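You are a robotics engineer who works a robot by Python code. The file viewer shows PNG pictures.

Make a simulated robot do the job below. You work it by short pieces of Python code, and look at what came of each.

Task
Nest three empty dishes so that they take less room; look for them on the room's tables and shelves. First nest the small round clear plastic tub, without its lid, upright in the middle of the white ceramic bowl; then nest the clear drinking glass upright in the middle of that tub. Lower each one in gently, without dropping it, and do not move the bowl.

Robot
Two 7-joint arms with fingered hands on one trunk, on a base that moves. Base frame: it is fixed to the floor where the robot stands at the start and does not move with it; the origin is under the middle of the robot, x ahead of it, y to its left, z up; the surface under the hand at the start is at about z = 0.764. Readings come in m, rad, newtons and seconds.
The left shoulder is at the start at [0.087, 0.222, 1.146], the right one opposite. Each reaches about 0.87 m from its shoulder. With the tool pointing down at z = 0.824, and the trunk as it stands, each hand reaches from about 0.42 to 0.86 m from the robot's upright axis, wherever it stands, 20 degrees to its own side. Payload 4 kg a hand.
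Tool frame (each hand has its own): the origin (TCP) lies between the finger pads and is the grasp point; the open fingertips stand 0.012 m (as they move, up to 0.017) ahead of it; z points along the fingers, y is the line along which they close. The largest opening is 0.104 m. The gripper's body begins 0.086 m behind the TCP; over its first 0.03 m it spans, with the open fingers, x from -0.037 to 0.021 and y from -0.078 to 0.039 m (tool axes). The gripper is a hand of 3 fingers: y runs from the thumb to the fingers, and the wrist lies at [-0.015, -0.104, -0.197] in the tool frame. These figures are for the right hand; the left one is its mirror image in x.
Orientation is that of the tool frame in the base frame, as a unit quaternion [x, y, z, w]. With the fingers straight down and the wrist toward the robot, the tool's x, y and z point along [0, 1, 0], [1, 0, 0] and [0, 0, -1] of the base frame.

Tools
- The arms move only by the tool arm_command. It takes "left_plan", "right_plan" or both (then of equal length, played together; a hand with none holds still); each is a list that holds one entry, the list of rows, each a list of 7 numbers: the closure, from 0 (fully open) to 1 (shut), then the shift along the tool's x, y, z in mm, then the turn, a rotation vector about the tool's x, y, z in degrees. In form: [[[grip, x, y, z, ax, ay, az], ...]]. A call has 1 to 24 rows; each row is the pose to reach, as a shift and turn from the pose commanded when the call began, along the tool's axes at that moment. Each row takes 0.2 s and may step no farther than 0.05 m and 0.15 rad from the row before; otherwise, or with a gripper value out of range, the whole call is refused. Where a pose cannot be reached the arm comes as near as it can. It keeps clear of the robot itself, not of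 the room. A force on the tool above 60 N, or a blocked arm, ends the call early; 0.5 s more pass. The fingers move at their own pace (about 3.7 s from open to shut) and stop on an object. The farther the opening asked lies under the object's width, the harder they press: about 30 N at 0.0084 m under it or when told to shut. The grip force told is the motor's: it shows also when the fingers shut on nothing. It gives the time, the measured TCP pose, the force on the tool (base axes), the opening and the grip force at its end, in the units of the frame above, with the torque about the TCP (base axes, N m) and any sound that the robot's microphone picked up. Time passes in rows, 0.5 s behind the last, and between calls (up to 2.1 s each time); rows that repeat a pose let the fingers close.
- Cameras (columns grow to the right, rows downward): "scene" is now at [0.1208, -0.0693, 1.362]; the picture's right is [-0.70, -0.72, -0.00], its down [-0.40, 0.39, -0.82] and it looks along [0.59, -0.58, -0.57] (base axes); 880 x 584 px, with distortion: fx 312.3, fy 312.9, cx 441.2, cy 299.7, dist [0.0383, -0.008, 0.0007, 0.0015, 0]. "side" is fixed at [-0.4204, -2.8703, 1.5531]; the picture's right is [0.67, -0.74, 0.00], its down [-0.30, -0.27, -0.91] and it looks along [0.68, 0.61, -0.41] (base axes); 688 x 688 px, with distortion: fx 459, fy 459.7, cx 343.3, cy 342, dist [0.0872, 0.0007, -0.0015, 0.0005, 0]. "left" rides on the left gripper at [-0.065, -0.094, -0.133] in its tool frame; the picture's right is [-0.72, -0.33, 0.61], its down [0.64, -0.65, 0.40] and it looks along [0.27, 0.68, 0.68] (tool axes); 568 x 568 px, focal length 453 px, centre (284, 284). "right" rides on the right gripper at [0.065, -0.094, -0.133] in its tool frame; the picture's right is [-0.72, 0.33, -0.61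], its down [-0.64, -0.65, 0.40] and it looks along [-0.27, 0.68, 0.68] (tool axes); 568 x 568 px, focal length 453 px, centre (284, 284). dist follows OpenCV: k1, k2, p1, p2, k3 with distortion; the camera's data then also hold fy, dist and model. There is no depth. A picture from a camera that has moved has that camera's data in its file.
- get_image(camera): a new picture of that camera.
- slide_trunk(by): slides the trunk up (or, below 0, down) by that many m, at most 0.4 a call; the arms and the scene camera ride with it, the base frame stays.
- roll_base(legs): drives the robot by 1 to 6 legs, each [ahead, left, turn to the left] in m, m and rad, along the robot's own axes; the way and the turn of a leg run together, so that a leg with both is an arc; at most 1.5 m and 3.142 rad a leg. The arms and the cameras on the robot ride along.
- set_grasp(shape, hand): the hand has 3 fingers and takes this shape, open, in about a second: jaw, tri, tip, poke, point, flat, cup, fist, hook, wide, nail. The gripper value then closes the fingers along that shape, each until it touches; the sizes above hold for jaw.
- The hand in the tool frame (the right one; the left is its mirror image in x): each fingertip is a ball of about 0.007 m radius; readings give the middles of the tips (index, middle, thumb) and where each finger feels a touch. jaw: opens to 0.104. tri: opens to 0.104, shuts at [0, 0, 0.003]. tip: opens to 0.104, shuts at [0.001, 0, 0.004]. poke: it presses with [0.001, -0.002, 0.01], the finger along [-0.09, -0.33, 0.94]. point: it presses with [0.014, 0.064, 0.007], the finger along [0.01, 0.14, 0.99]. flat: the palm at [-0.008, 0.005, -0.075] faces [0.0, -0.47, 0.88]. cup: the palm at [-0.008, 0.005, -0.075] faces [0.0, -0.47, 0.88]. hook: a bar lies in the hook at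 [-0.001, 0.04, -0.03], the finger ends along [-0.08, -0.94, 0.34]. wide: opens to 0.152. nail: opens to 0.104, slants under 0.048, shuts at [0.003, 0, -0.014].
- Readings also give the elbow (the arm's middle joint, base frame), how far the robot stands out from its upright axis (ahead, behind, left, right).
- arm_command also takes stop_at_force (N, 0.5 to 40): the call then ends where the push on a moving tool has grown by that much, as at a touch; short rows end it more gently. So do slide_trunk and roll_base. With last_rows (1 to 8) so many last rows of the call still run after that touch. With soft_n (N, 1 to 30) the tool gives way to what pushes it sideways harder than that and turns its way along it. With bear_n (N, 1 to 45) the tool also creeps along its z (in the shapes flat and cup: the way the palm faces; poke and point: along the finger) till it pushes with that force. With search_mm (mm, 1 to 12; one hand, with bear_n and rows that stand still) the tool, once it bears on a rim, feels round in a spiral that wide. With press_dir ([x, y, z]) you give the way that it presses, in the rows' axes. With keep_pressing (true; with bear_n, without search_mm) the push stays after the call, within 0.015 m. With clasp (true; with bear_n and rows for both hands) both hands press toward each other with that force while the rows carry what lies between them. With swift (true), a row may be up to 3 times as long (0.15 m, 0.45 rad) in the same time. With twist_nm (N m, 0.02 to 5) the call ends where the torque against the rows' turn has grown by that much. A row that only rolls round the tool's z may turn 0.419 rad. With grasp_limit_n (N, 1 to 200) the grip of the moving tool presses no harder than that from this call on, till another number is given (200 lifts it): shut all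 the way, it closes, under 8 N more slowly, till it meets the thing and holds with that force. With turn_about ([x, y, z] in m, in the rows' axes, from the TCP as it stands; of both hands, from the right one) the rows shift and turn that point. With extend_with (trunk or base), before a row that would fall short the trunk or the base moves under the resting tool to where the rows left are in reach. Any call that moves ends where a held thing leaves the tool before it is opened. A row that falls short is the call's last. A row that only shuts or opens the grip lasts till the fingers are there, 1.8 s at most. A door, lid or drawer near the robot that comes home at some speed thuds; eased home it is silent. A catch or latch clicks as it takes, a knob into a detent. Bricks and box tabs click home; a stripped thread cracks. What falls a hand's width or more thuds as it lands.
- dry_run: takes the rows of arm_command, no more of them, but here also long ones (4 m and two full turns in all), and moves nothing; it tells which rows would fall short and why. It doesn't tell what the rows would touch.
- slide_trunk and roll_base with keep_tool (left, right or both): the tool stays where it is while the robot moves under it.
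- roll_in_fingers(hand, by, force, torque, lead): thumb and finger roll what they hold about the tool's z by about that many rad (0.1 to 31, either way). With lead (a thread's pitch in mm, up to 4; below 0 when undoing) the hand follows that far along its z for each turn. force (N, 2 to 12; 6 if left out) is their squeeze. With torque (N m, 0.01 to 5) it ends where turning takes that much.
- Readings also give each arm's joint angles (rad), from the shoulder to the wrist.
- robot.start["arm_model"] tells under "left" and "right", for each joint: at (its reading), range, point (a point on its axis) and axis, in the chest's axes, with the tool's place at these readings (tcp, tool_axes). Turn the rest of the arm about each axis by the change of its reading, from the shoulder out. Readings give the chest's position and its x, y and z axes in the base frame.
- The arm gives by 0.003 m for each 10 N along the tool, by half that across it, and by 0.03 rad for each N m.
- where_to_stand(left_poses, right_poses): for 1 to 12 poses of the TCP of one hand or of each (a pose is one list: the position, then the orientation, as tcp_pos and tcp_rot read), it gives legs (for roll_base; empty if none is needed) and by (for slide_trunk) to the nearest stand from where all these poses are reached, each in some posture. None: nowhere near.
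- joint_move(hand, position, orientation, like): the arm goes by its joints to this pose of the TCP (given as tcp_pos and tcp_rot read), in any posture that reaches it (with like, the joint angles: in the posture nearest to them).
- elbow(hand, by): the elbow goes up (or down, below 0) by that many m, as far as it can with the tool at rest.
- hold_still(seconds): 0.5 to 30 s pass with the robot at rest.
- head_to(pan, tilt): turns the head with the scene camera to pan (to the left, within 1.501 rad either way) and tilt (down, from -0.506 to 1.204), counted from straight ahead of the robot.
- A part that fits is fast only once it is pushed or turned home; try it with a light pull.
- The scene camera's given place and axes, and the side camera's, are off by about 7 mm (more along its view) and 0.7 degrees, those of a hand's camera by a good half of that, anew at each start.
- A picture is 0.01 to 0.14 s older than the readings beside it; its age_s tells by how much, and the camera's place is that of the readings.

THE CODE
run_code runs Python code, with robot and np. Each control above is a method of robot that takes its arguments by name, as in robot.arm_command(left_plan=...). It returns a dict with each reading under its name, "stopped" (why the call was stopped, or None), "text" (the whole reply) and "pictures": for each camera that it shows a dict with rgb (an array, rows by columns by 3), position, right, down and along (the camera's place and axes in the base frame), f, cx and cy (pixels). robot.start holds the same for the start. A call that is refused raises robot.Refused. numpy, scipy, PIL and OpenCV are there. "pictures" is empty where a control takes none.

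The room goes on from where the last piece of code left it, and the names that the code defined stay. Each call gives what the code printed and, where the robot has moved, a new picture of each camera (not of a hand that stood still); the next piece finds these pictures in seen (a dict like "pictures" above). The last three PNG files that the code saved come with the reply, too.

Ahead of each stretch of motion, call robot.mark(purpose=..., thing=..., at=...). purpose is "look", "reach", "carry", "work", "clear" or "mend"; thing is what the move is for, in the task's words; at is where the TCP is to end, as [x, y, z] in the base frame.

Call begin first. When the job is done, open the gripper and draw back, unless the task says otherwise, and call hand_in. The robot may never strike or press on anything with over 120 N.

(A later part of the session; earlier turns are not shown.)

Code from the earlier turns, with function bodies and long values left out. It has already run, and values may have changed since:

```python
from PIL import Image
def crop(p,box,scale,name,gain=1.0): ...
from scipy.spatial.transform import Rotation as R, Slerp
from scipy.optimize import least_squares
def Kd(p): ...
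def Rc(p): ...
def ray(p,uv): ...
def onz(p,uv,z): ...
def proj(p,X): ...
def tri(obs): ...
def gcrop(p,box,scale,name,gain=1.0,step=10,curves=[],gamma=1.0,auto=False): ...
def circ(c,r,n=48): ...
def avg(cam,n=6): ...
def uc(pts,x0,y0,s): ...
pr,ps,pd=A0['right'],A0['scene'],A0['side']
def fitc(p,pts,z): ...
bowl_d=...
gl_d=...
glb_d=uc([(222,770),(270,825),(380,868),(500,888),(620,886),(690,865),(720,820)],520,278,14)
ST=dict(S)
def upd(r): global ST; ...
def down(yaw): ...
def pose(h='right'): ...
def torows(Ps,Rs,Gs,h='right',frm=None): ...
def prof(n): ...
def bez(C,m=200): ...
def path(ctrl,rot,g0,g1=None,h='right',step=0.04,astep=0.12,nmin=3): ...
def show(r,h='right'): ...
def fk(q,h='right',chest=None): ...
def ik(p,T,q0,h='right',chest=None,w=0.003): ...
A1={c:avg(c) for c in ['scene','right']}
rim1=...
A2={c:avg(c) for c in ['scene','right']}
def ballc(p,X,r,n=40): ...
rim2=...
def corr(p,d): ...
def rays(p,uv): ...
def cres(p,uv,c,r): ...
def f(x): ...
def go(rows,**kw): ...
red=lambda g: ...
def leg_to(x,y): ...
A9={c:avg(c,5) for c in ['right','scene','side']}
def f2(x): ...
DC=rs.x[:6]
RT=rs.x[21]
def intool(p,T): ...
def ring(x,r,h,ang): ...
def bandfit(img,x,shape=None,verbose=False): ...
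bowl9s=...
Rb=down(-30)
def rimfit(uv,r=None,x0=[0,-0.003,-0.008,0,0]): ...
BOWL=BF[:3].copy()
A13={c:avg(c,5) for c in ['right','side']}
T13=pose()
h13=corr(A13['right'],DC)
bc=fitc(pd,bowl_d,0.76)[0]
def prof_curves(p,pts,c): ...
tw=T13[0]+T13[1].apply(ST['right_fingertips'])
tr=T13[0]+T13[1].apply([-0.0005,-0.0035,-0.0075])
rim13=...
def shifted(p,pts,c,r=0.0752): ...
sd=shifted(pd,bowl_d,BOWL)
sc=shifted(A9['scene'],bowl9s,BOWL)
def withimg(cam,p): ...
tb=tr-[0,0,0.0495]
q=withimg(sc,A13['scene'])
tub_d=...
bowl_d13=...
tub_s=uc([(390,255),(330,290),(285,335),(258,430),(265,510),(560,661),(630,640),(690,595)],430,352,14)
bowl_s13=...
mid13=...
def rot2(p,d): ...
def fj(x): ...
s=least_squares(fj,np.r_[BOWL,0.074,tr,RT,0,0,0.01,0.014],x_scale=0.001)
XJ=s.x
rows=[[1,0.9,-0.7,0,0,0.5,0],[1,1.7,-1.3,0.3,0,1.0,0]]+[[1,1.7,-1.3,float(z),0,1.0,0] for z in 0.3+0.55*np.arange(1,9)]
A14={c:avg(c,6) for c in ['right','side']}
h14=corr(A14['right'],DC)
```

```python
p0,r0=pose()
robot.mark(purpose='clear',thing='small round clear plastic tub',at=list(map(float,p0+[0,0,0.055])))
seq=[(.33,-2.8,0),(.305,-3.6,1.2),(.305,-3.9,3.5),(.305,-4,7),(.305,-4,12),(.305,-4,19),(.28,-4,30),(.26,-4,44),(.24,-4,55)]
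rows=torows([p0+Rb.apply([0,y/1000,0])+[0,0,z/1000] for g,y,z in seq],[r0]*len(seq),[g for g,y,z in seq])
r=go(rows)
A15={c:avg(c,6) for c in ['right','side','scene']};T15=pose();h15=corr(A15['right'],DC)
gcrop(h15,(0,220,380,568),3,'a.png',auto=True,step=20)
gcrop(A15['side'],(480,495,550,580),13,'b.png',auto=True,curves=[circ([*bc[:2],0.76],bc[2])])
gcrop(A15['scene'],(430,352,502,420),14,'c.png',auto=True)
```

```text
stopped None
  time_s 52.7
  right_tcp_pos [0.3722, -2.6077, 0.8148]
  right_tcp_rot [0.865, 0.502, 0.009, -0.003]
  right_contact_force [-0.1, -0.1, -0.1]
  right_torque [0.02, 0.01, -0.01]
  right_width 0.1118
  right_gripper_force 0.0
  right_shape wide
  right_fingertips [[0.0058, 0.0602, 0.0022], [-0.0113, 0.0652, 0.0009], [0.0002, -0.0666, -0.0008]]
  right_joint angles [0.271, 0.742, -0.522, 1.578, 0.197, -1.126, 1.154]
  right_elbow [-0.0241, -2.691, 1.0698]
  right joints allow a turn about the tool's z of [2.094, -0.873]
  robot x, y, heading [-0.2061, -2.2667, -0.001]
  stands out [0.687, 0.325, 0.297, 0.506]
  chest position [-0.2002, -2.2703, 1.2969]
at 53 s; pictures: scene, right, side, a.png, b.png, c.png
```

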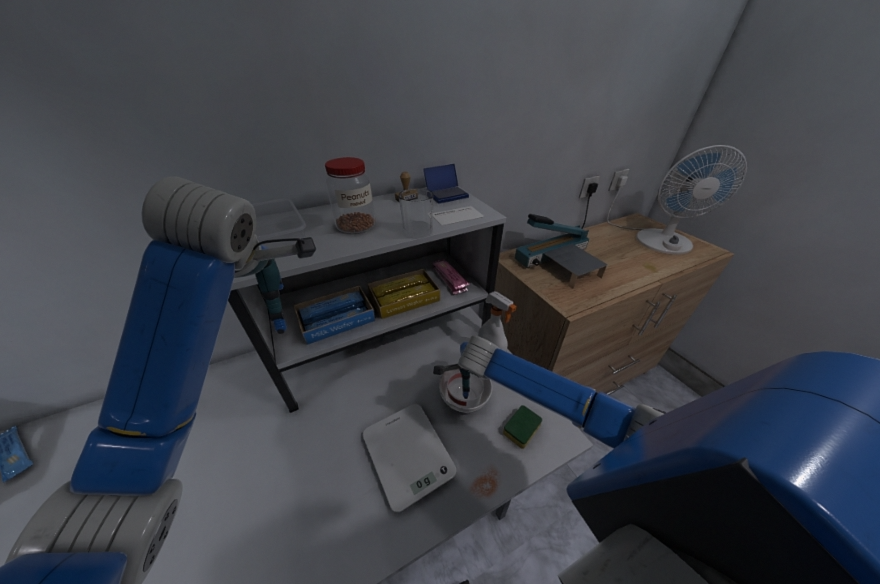

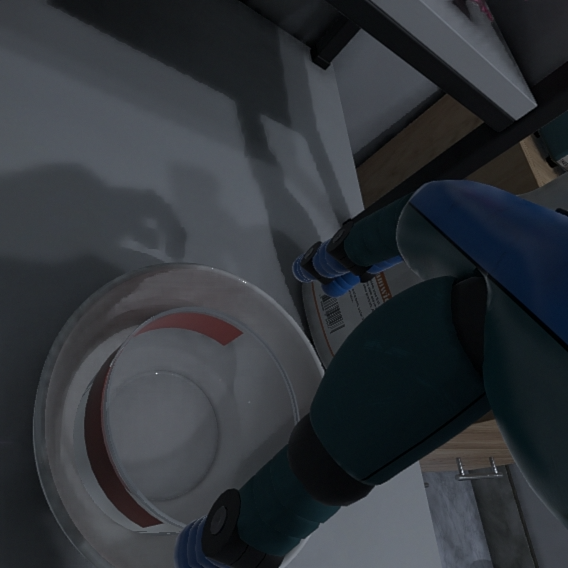

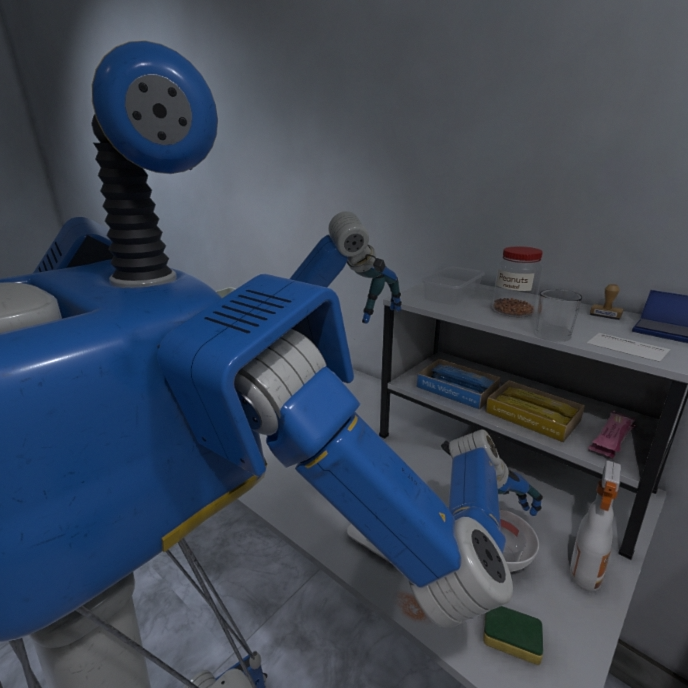

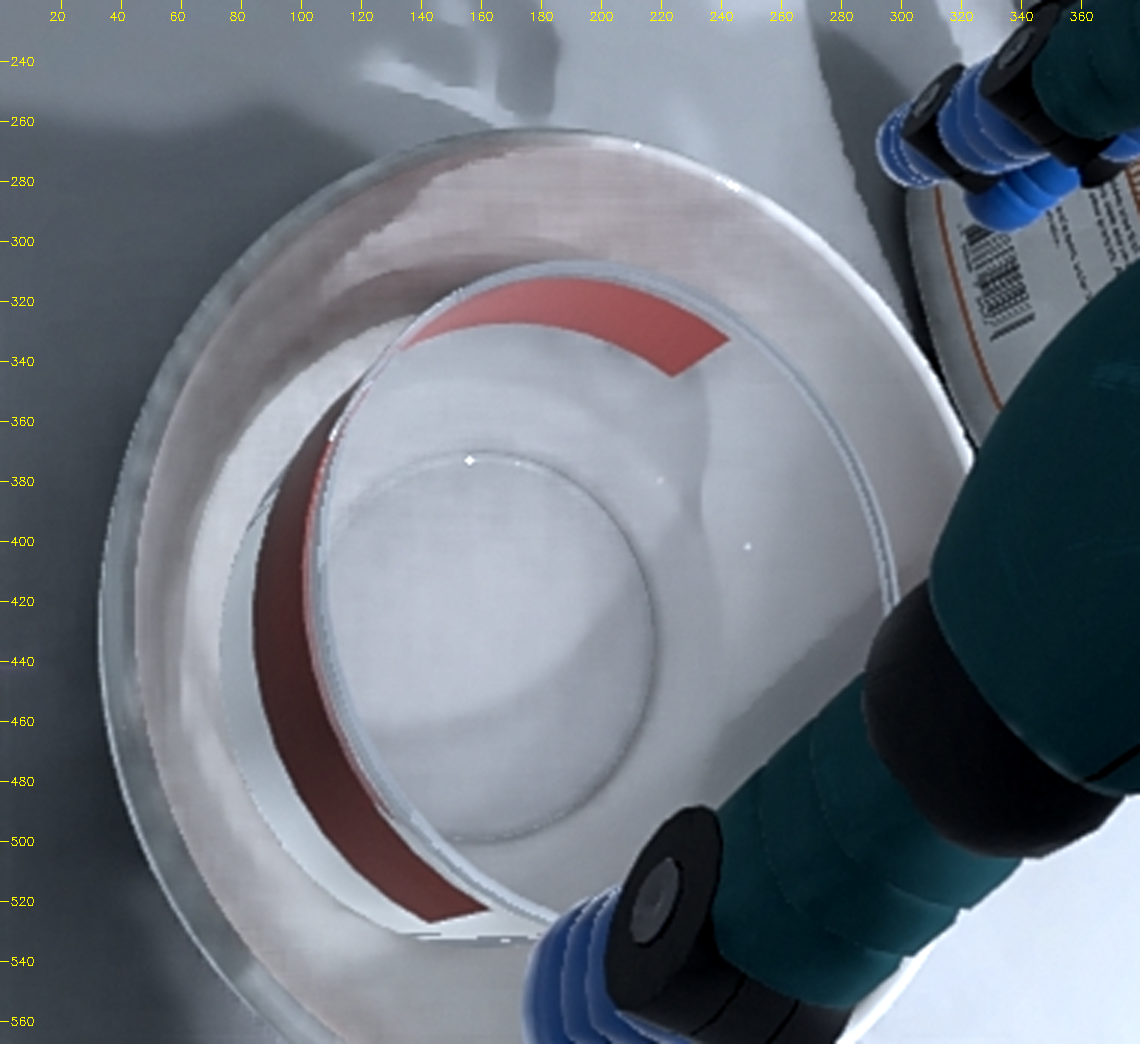

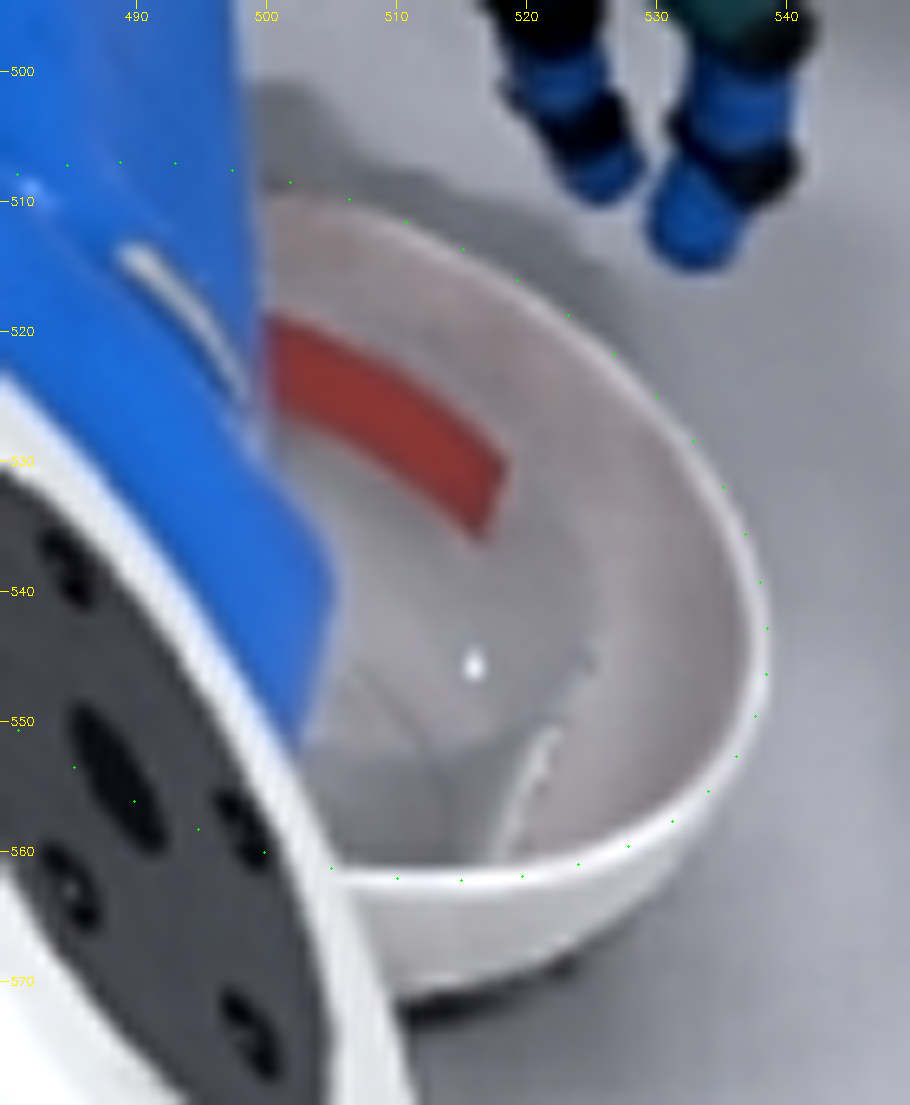

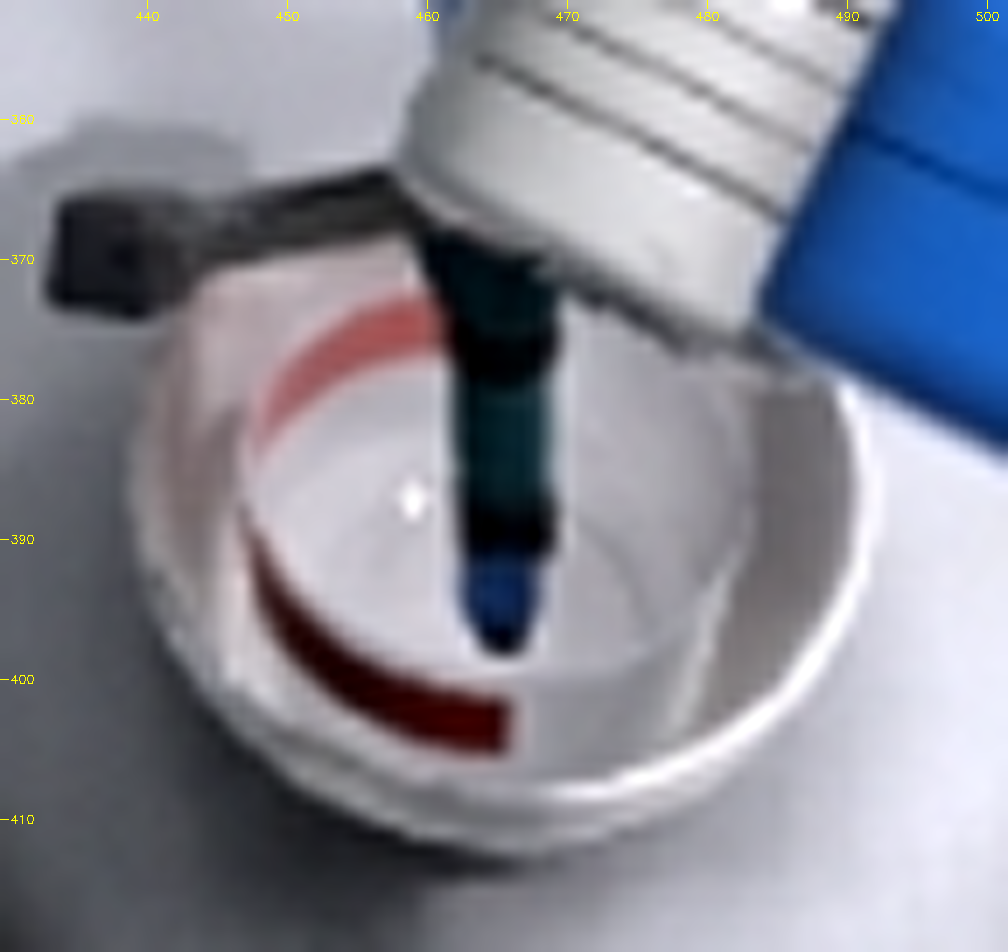

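```python
rim15=uc([(580,264),(510,273),(450,302),(395,350),(350,420),(327,500),(323,590),(337,680),(370,765),(420,838),(480,888),(540,917),(650,273),(720,304),(785,365),(840,445),(875,520),(893,595)],0,220,3)
mid15=uc([(540,135),(440,149),(340,190),(245,267),(170,380),(130,500),(121,630),(140,780),(190,900),(250,985),(640,147),(735,186),(820,248),(900,340),(965,450),(905,970),(850,1035)],0,220,3)
tub_d15=uc([(545,490),(590,570),(590,660),(540,715),(470,745),(380,755)],480,495,13)
bowl_d15=uc([(300,190),(400,222),(520,288),(620,372),(700,472),(750,580),(760,680),(715,775),(620,845),(500,876),(380,880)],480,495,13)
tub_s15=uc([(420,282),(340,312),(270,375),(243,470),(262,550),(330,635),(420,675),(520,682),(630,655),(710,595),(755,500),(745,400)],430,352,14)
bowl_s15=uc([(150,370),(135,480),(160,595),(240,705),(360,775),(480,797),(590,790),(690,755),(790,675),(850,570),(865,480),(848,400)],430,352,14)
def tres(p,uv,x,r):
    Tt=(x[:3],R.from_rotvec([x[3],x[4],0]));return cres(intool(p,Tt),uv,np.zeros(3),r)
def fj(x):
    cb,rb,ct,rt=x[:3],x[3],np.r_[x[4:7],x[12:14]],x[7];qd=rot2(pd,x[8:10]);qs=rot2(A15['scene'],x[10:12])
    return np.r_[cres(h15,mid15,cb,rb)/1.5,tres(h15,rim15,ct,rt)/0.6,cres(qd,bowl_d15,cb,rb)/.4,tres(qd,tub_d15,ct,rt)/.5,cres(qs,bowl_s15,cb,rb)/.4,tres(qs,tub_s15,ct,rt)/.4,(rt-0.0499)/0.0002,(rb-0.0735)/0.0003]
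s=least_squares(fj,np.r_[XJ,0,0],x_scale=0.001);print(s.x,np.degrees(s.x[12:]),np.std(s.fun),np.sqrt(np.diag(np.linalg.inv(s.jac.T@s.jac))));XJ15=s.x
qd=rot2(pd,s.x[8:10]);qs=rot2(A9['scene'],s.x[10:12])
gl_s=uc([(197,255),(235,195),(320,155),(450,137),(560,150),(640,190),(678,245),(630,295),(525,320),(400,328),(290,318),(220,292)],385,178,14)
glb_s=uc([(262,730),(290,790),(360,828),(450,840),(560,830),(635,790),(668,730)],385,178,14)
g=least_squares(lambda x:np.r_[cres(qd,gl_d,x[:3],x[3]),cres(qs,gl_s,x[:3],x[3]),cres(qd,glb_d,np.r_[x[:2],x[4]],x[5]),cres(qs,glb_s,np.r_[x[:2],x[4]],x[5])],[0.61,-2.57,1.23,0.043,1.14,0.036],x_scale=0.001);print('glass',g.x,np.std(g.fun));GL=g.x
print('jar',tri([(qd,(522.5,251)),(qs,(344.5,162))]),'stamp',tri([(qd,(612,285)),(qs,(405,171))]))
print('shelf edge',[onz(qs,u,GL[4]) for u in [(245,279),(350,255),(420,238),(505,217)]])
print('spray',tri([(qd,(612,466)),(rot2(A15['scene'],s.x[10:12]),(503,299))]))
```

```text
[ 0.3692 -2.6081  0.7675  0.0732  0.3684 -2.6076  0.768   0.0501  0.0041
 -0.0046  0.0094  0.0134  0.063   0.0349] [3.6082 1.9988] 1.0465830873016018 [0.0003 0.0003 0.0007 0.0002 0.0003 0.0004 0.0008 0.0002 0.0005 0.0005
 0.0004 0.0004 0.006  0.0072]
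glass [ 0.5867 -2.5726  1.2419  0.0404  1.1513  0.0356] 1.0534281403795822
jar (array([ 0.6796, -2.444 ,  1.3004]), [array([-0.3,  0.7]), array([-0.1, -0.8])]) stamp (array([ 0.7785, -2.6204,  1.2292]), [array([-0.1,  0.3]), array([-0. , -0.3])])
shelf edge [array([ 0.5392, -2.1935,  1.1513]), array([ 0.5404, -2.3947,  1.1513]), array([ 0.5448, -2.5612,  1.1513]), array([ 0.5515, -2.8086,  1.1513])]
spray (array([ 0.4439, -2.7565,  0.9777]), [array([-2.2,  2.4]), array([ 0.1, -2.2])])
at 53 s; pictures: none, as the robot has not moved
```

```python
def wfit(p,uv,c,r):
    s=least_squares(lambda x:tres(p,uv,x,r),[*c,0,0],x_scale=0.001);return s.x[:3],np.degrees(s.x[3:]),np.std(s.fun)
print('flat',wfit(corr(A2['right'],DC),rim2,[0.707,-0.333,0.814],0.05),wfit(corr(A1['right'],DC),rim1,[0.707,-0.333,0.814],0.05))
print('now',wfit(h15,rim15,XJ15[4:7],0.05),'bowl',wfit(h15,mid15,XJ15[:3],0.0733))
Rgl=down(-22)
PG=np.array([GL[0]-0.012,GL[1]+0.004,GL[2]+0.045])
ctrl=[(0.37,-2.60,1.15),(0.40,-2.59,1.30),PG]
B=bez([pose()[0],*ctrl]);print(B[::20])
rows=path(ctrl,Rgl,0.24,0.24,step=0.042);print(len(rows),robot.dry_run(right_plan=[rows])['text'])
```

```text
flat (array([ 0.7075, -0.3334,  0.8135]), array([ 0.0533, -3.4227]), np.float64(0.3958949121165608)) (array([ 0.7065, -0.3331,  0.8132]), array([-0.8664, -1.1909]), np.float64(0.3257511594292329))
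now (array([ 0.3682, -2.6072,  0.7688]), array([4.0056, 1.8433]), np.float64(0.6455216405827086)) bowl (array([ 0.3688, -2.6082,  0.7671]), array([ 0.3618, -0.5938]), np.float64(0.5199309173267432))
[[ 0.3722 -2.6077  0.8148]
 [ 0.3726 -2.6053  0.9103]
 [ 0.3757 -2.6027  0.9947]
 [ 0.3821 -2.5999  1.0681]
 [ 0.3925 -2.5967  1.1307]
 [ 0.4076 -2.5932  1.1826]
 [ 0.428  -2.5893  1.224 ]
 [ 0.4545 -2.5849  1.255 ]
 [ 0.4878 -2.58    1.2756]
 [ 0.5285 -2.5745  1.2862]]
20 every row is in reach
right fingertips at the last pose, as now bent (base frame): [[0.633, -2.588, 1.286], [0.631, -2.606, 1.287], [0.514, -2.546, 1.289]]
at 53 s; pictures: scene, side
```

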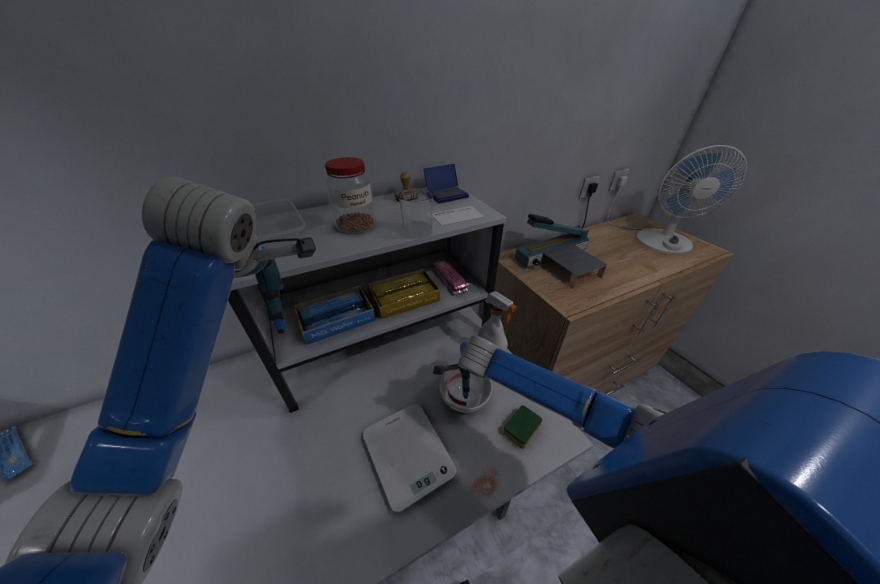

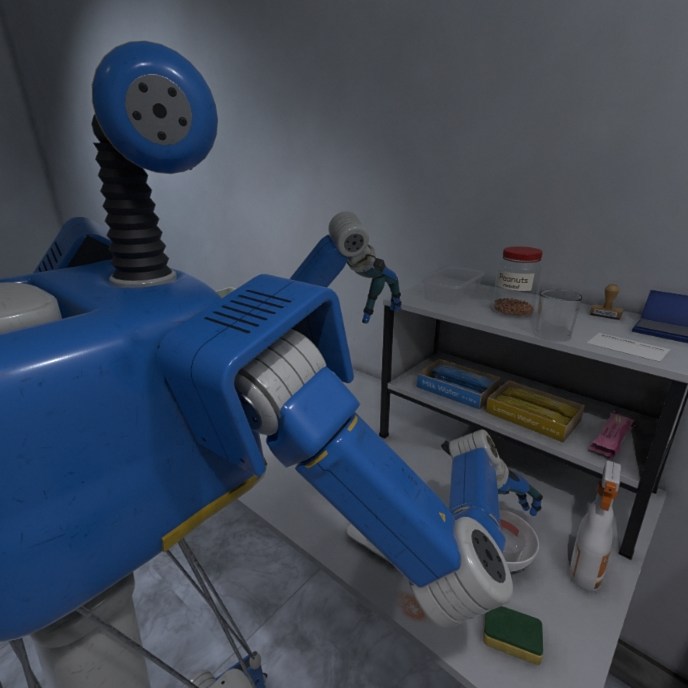

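```python
robot.mark(purpose='reach',thing='clear drinking glass',at=[float(GL[0]),float(GL[1]),float(GL[2]-0.012)])
PG=np.array([GL[0]-0.006,GL[1]+0.002,GL[2]+0.045])
r=go(path([(0.37,-2.60,1.15),(0.40,-2.59,1.325),PG],Rgl,0.24,0.26,step=0.042))
A16={c:avg(c,6) for c in ['right','side','scene']};T16=pose();h16=corr(A16['right'],DC)
gcrop(h16,(20,240,380,568),3,'a.png',auto=True,step=20,curves=[circ(GL[:3],GL[3],60),circ([*GL[:2],GL[4]],GL[5],60)])
gcrop(A16['side'],(450,490,555,585),10,'b.png',auto=True,curves=[circ([*bc[:2],0.76],bc[2])])
gcrop(A16['scene'],(430,352,502,420),14,'c.png',auto=True)
```

```text
stopped None
  time_s 57.3
  right_tcp_pos [0.5833, -2.5731, 1.2888]
  right_tcp_rot [0.829, 0.559, 0.0, -0.002]
  right_contact_force [-0.4, -0.7, 0.2]
  right_torque [-0.02, 0.05, 0.0]
  right_width 0.1086
  right_gripper_force 0.1
  right_shape wide
  right_fingertips [[0.005, 0.0603, 0.002], [-0.0104, 0.0639, 0.0021], [0.0002, -0.0649, 0.0007]]
  right_joint angles [1.473, 0.672, -0.478, 0.77, 0.616, -1.545, 0.522]
  right_elbow [0.1924, -2.5883, 1.3401]
  right joints allow a turn about the tool's z of [0.524, -0.698]
  robot x, y, heading [-0.2061, -2.2667, -0.001]
  stands out [0.858, 0.325, 0.297, 0.394]
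  chest position [-0.1994, -2.2694, 1.2963]
at 57 s; pictures: scene, right, side, a.png, b.png, c.png
```

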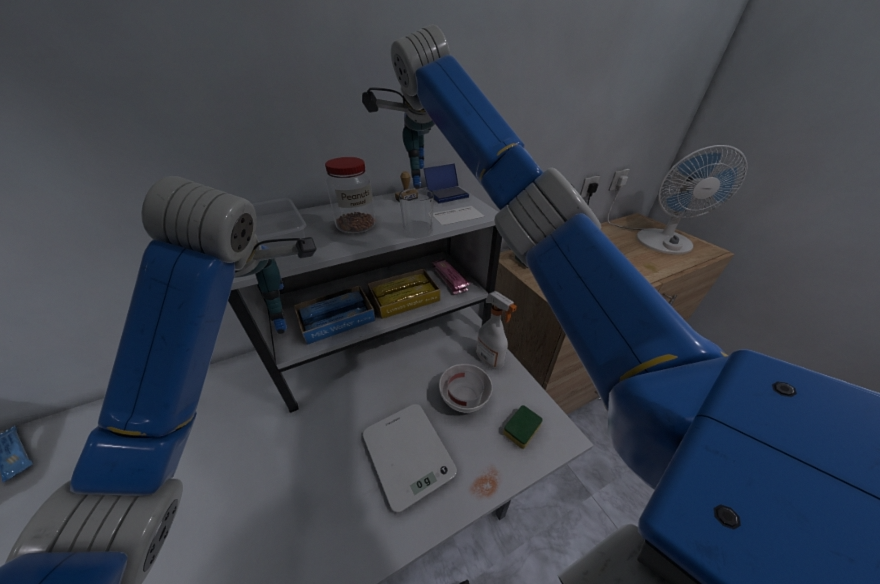

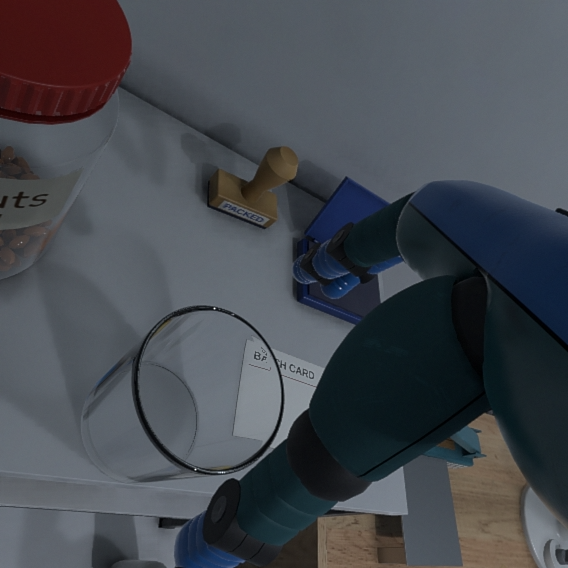

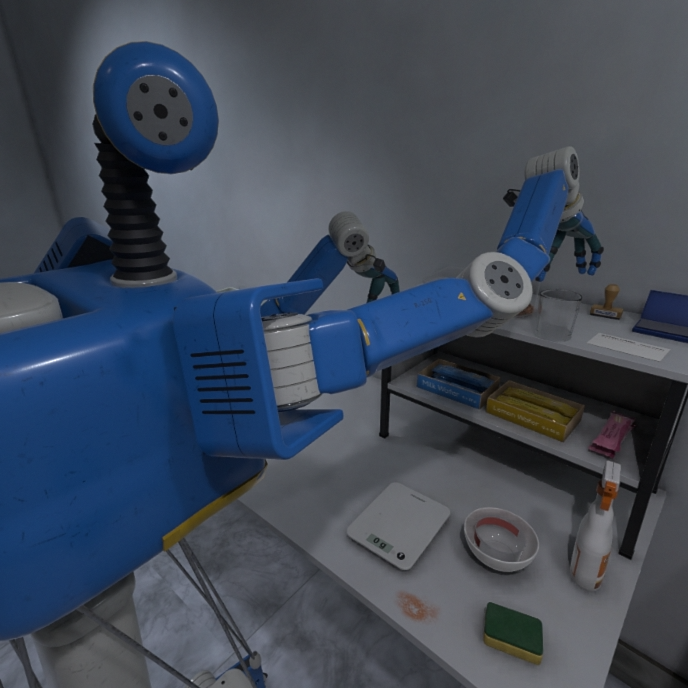

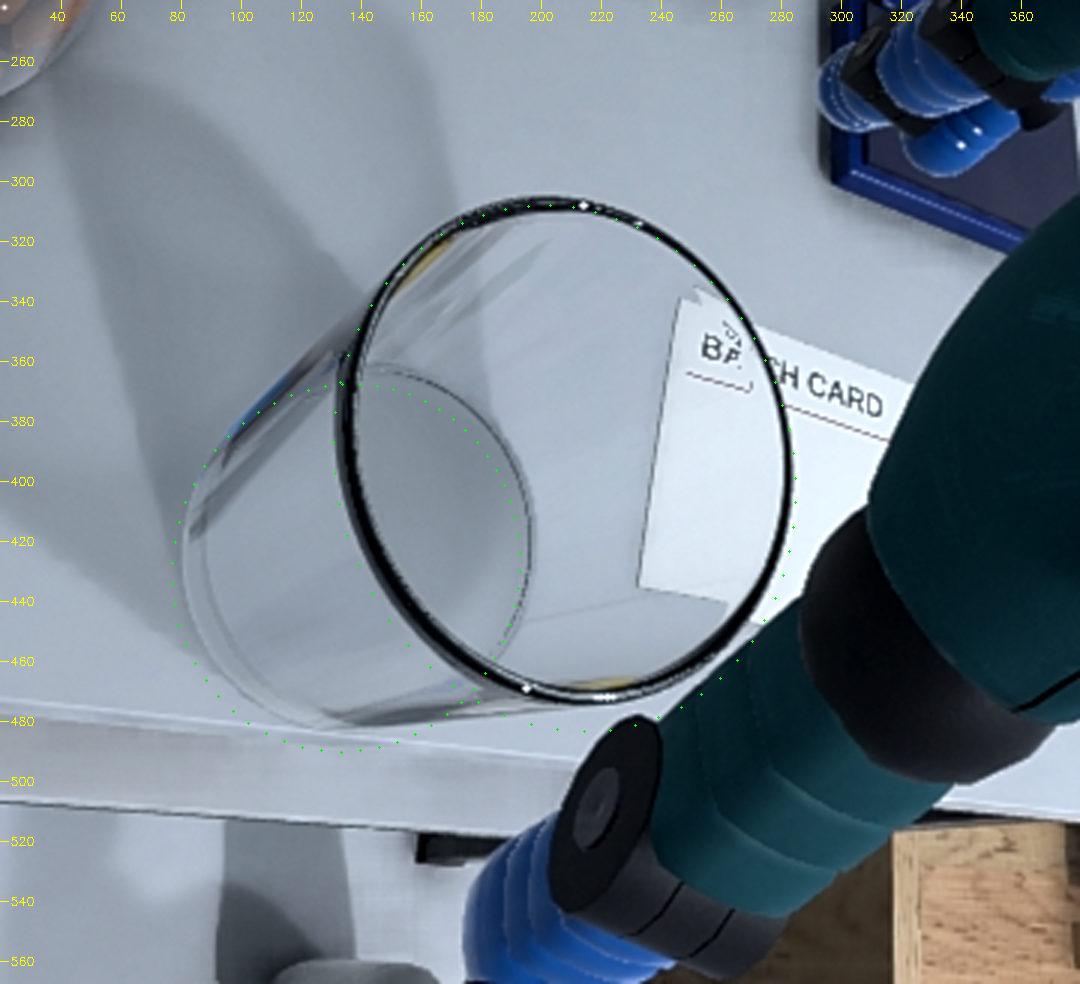

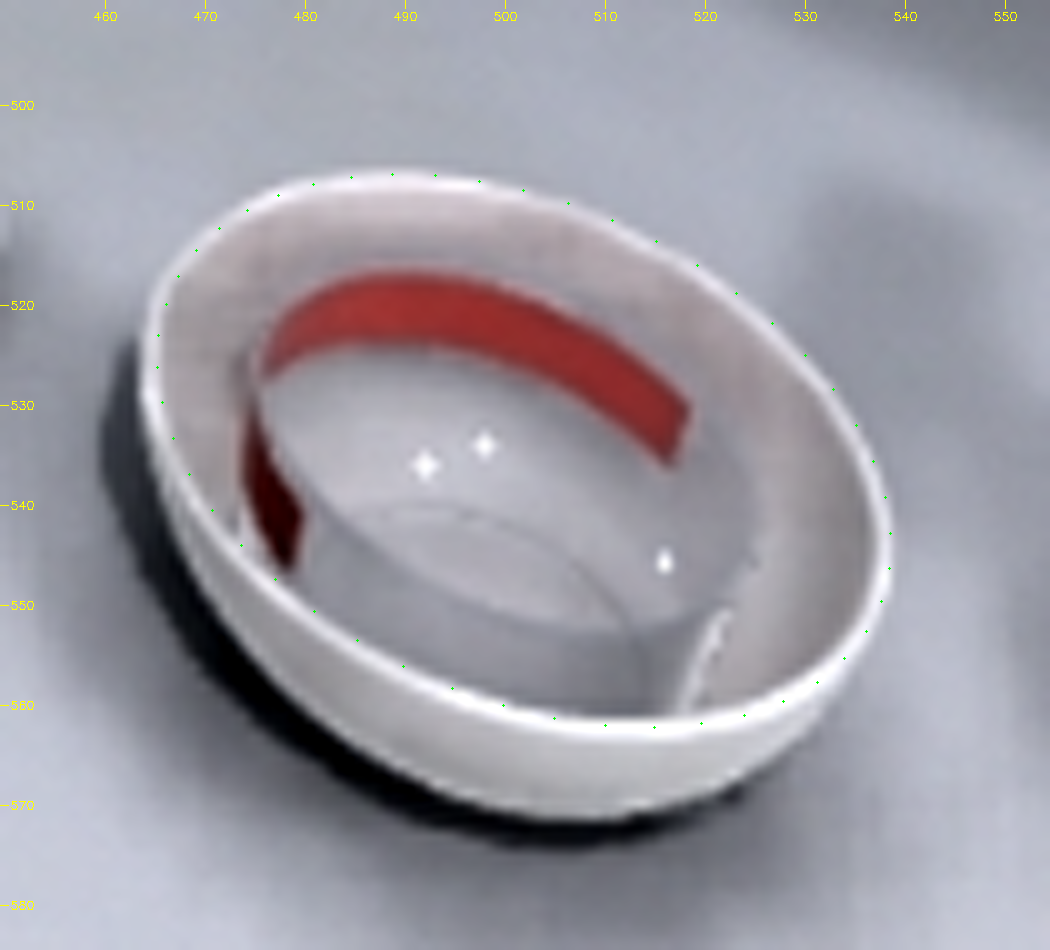

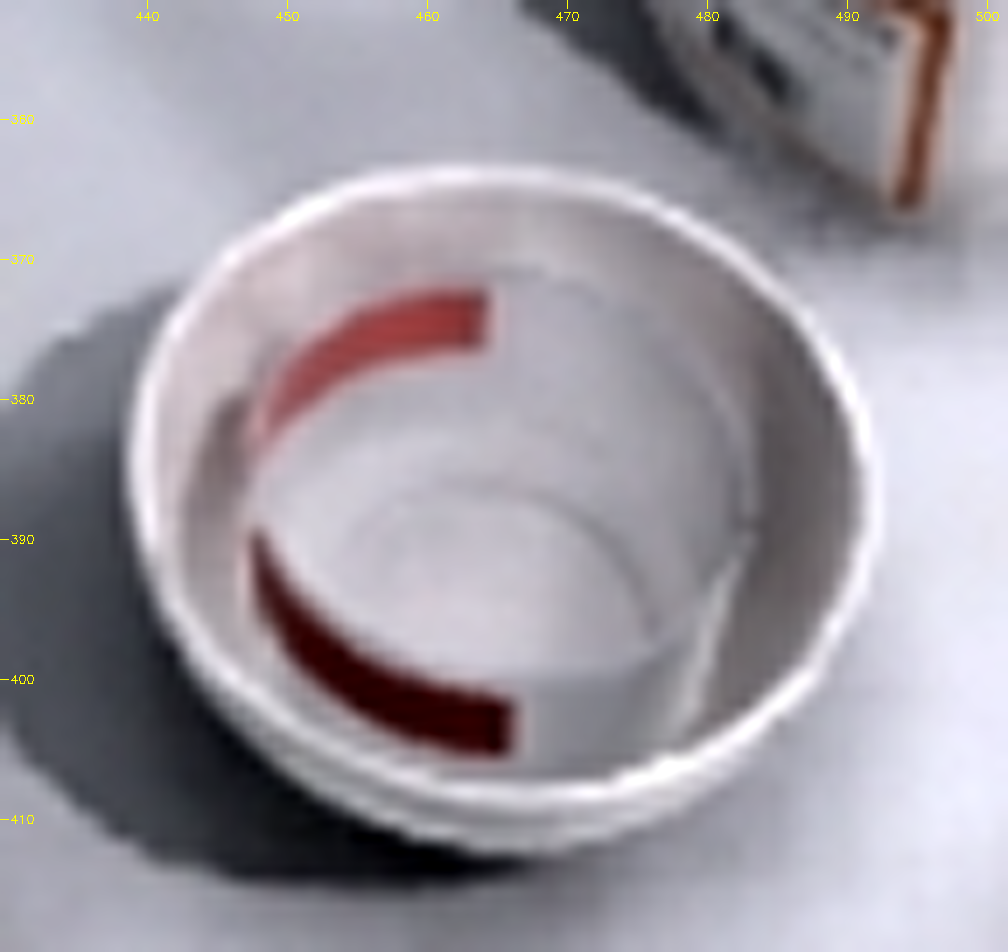

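```python
gl16=uc([(560,196),(480,208),(410,250),(362,312),(338,390),(338,470),(360,550),(400,620),(460,672),(530,699),(600,704),(670,688),(730,648),(775,575),(794,480),(785,385),(750,305),(695,243),(630,207)],20,240,3)
glb16=uc([(205,465),(184,530),(183,590),(200,645),(235,695),(285,722)],20,240,3)
g=least_squares(lambda x:np.r_[cres(qd,gl_d,x[:3],x[3]),cres(qs,gl_s,x[:3],x[3]),cres(qd,glb_d,np.r_[x[:2],x[4]],x[5]),cres(qs,glb_s,np.r_[x[:2],x[4]],x[5]),cres(h16,gl16,x[:3],x[3]),cres(h16,glb16,np.r_[x[:2],x[4]],x[5])],GL,x_scale=0.001);print('glass',g.x,np.std(g.fun))
for z in (1.236,1.239,1.242,1.245): print(z,fitc(h16,gl16,z))
tw=T16[0]+T16[1].apply(ST['right_fingertips'])
q=withimg(qd,A16['side']);c1_=gcrop(q,(525,235,615,350),7,None,auto=True,curves=[ballc(q,x,0.007,16) for x in tw]+[circ(g.x[:3],g.x[3])])
q=rot2(A16['scene'],XJ15[10:12]);c2_=gcrop(q,(380,130,460,245),7,None,auto=True,curves=[ballc(q,x,0.007,16) for x in tw]+[circ(g.x[:3],g.x[3])])
Image.fromarray(np.hstack([c1_,c2_])).save('a.png');GL=g.x
```

```text
glass [ 0.5898 -2.5729  1.241   0.0405  1.1499  0.0351] 1.1648208880970863
1.236 (array([ 0.592 , -2.5758,  0.0418]), np.float64(0.0007))
1.239 (array([ 0.5908, -2.5741,  0.0411]), np.float64(0.0007))
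1.242 (array([ 0.5897, -2.5725,  0.0404]), np.float64(0.0007))
1.245 (array([ 0.5885, -2.5709,  0.0398]), np.float64(0.0007))
at 57 s; pictures: a.png
```

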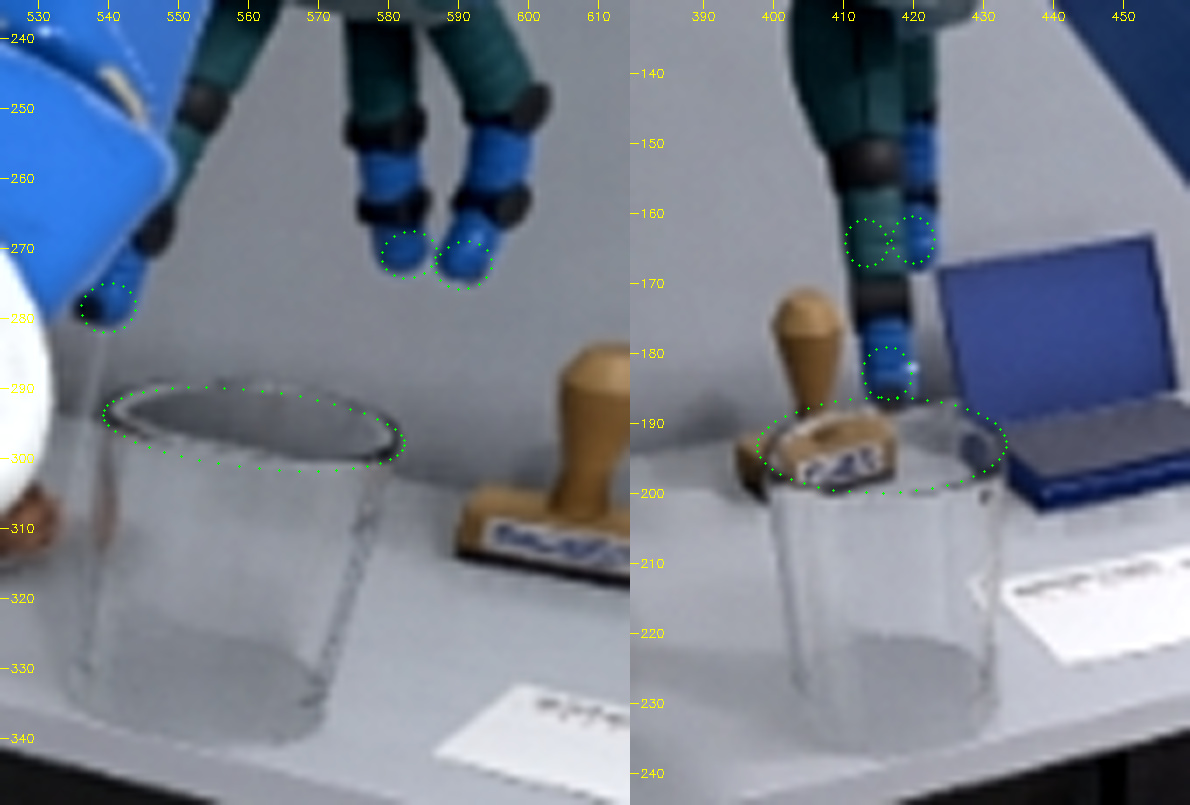

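```python
GG=np.array([0.5895,-2.5725,1.2315])+Rgl.apply([0.001,0.001,0])
robot.mark(purpose='reach',thing='clear drinking glass',at=list(map(float,GG)))
r=go(path([GG+[0,0,0.035],GG],Rgl,0.26,0.33,step=0.016))
A17={c:avg(c,4) for c in ['right']};T17=pose();h17=corr(A17['right'],DC)
gcrop(h17,(60,220,420,568),3,'a.png',auto=True,step=20,curves=[circ([0.5895,-2.5725,1.2425],0.0403,60),circ([*GL[:2],GL[4]],GL[5],60)])
```

```text
stopped None
  time_s 59.0
  right_tcp_pos [0.5891, -2.573, 1.2312]
  right_tcp_rot [0.829, 0.559, 0.0, -0.001]
  right_contact_force [0.7, 0.3, -0.3]
  right_torque [0.0, -0.01, 0.0]
  right_width 0.103
  right_gripper_force 0.1
  right_shape wide
  right_fingertips [[0.0059, 0.0578, 0.003], [-0.0107, 0.0569, 0.0036], [-0.0006, -0.0593, 0.0021]]
  right_joint angles [1.361, 0.66, -0.476, 0.827, 0.597, -1.482, 0.562]
  right_elbow [0.1913, -2.5939, 1.3066]
  right joints allow a turn about the tool's z of [0.524, -0.873]
  robot x, y, heading [-0.2061, -2.2667, -0.001]
  stands out [0.862, 0.325, 0.297, 0.402]
  chest position [-0.1995, -2.2694, 1.2963]
at 59 s; pictures: scene, right, side, a.png
```

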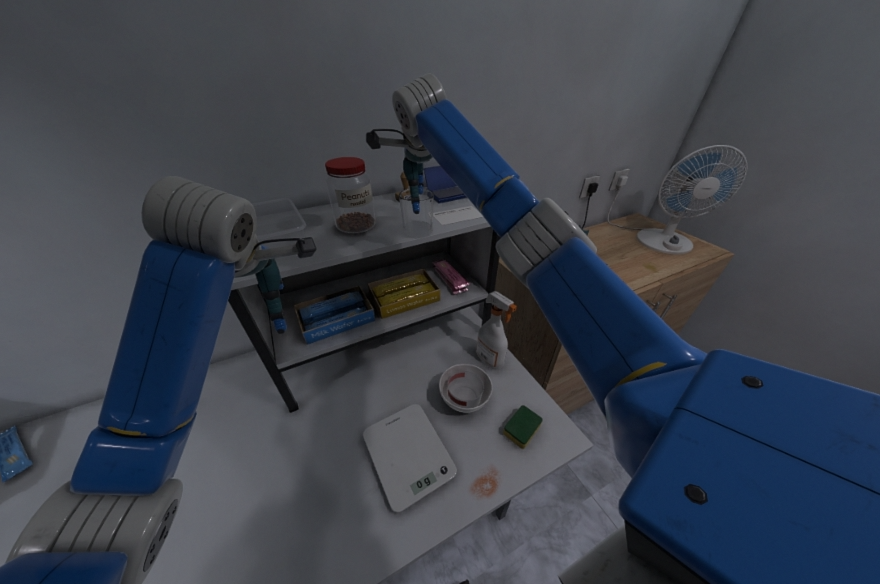

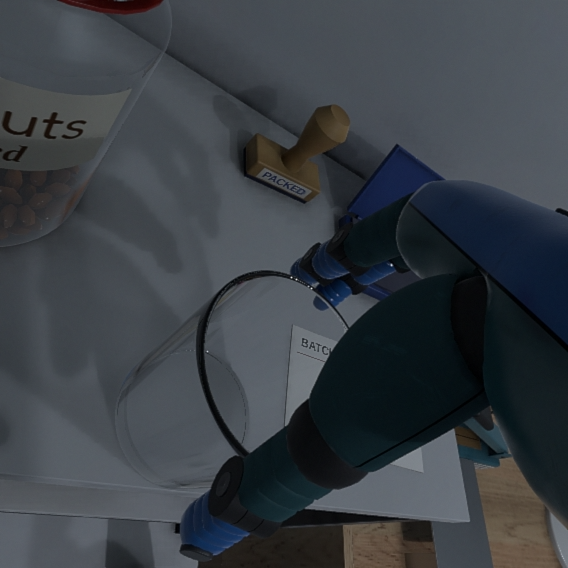

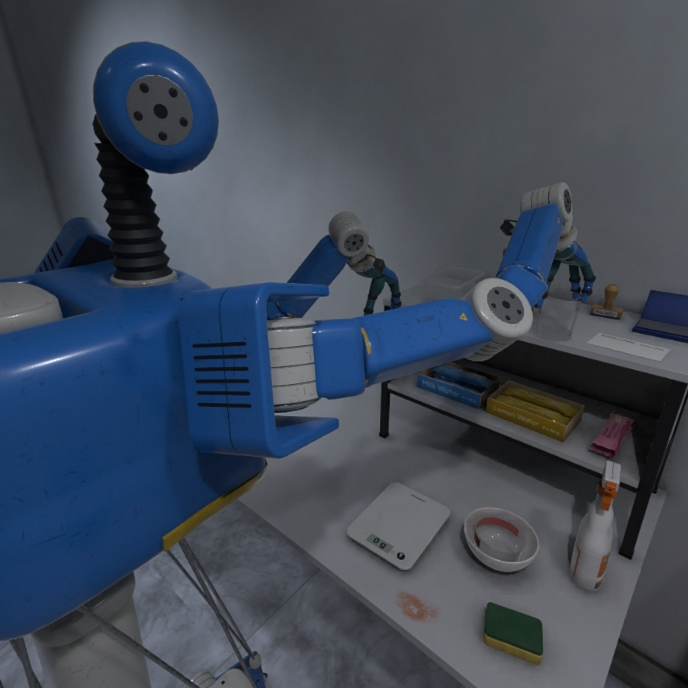

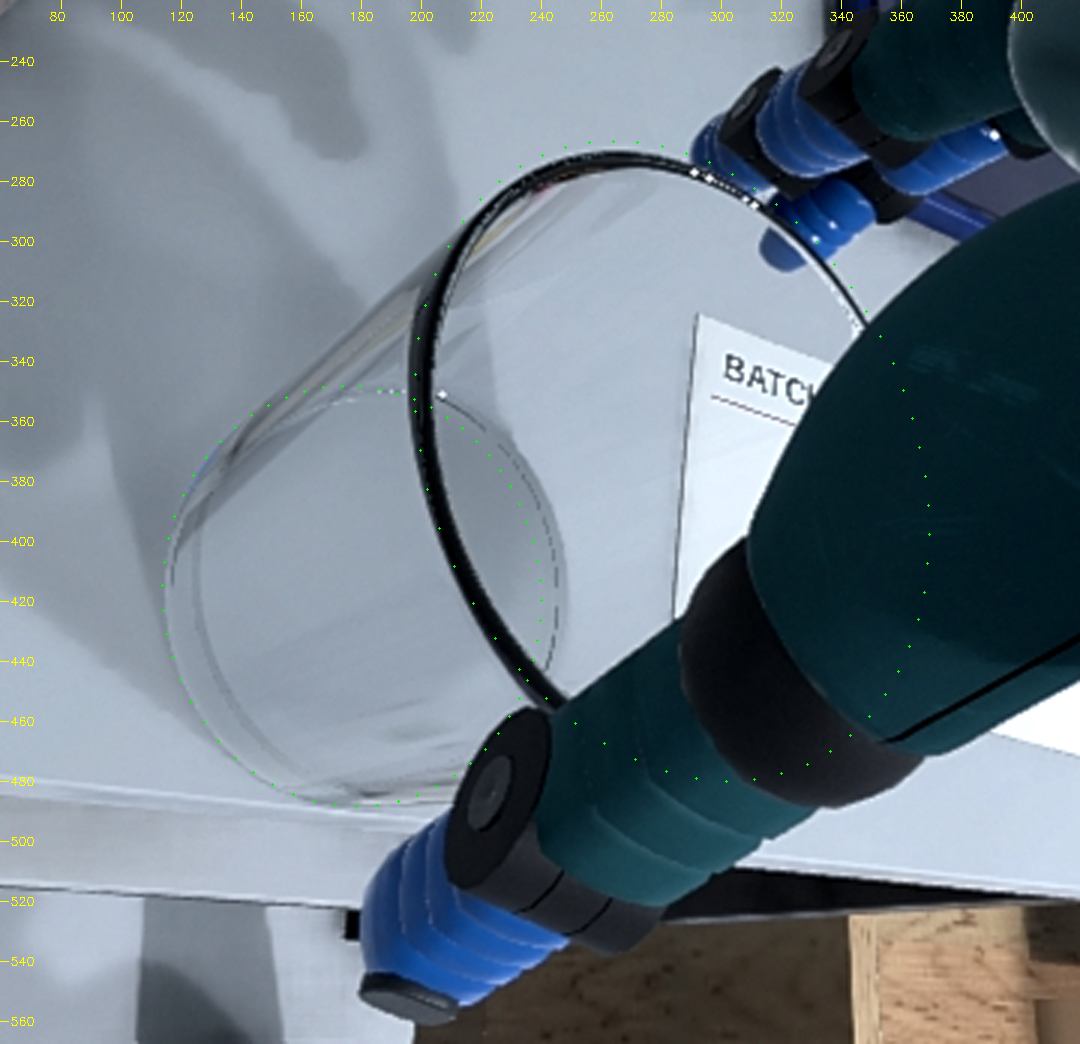

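```python
r=go([[1,0.5,0,1.5,0,0,0]]*6,grasp_limit_n=12)
A18={c:avg(c,4) for c in ['right']};T18=pose();h18=corr(A18['right'],DC)
gcrop(h18,(60,220,420,568),3,'a.png',auto=True,step=20,curves=[circ([0.5895,-2.5725,1.2425],0.0403,60),circ([*GL[:2],GL[4]],GL[5],60)])
```

```text
stopped None
  time_s 60.7
  right_tcp_pos [0.5893, -2.5721, 1.2296]
  right_tcp_rot [0.829, 0.559, 0.0, -0.001]
  right_contact_force [0.7, -0.2, -0.6]
  right_mean force [0.05, -0.2, 0.14]
  right_torque [0.01, 0.03, -0.03]
  right_width 0.0717
  right_gripper_force 11.6
  right_shape wide
  right_fingertips [[0.0059, 0.0431, 0.0034], [-0.011, 0.0434, 0.004], [0.0003, -0.0431, 0.0033]]
  right_touch [[0.0051, 0.0389, 0.0033], [-0.0105, 0.0388, 0.0043], [-0.0017, -0.0377, 0.0023]]
  right_joint angles [1.358, 0.658, -0.476, 0.833, 0.597, -1.482, 0.565]
  right_elbow [0.1906, -2.5945, 1.3052]
  right joints allow a turn about the tool's z of [0.524, -0.873]
  robot x, y, heading [-0.2061, -2.2667, -0.001]
  stands out [0.858, 0.325, 0.297, 0.402]
  chest position [-0.1994, -2.2692, 1.2963]
at 61 s; pictures: scene, right, side, a.png
```

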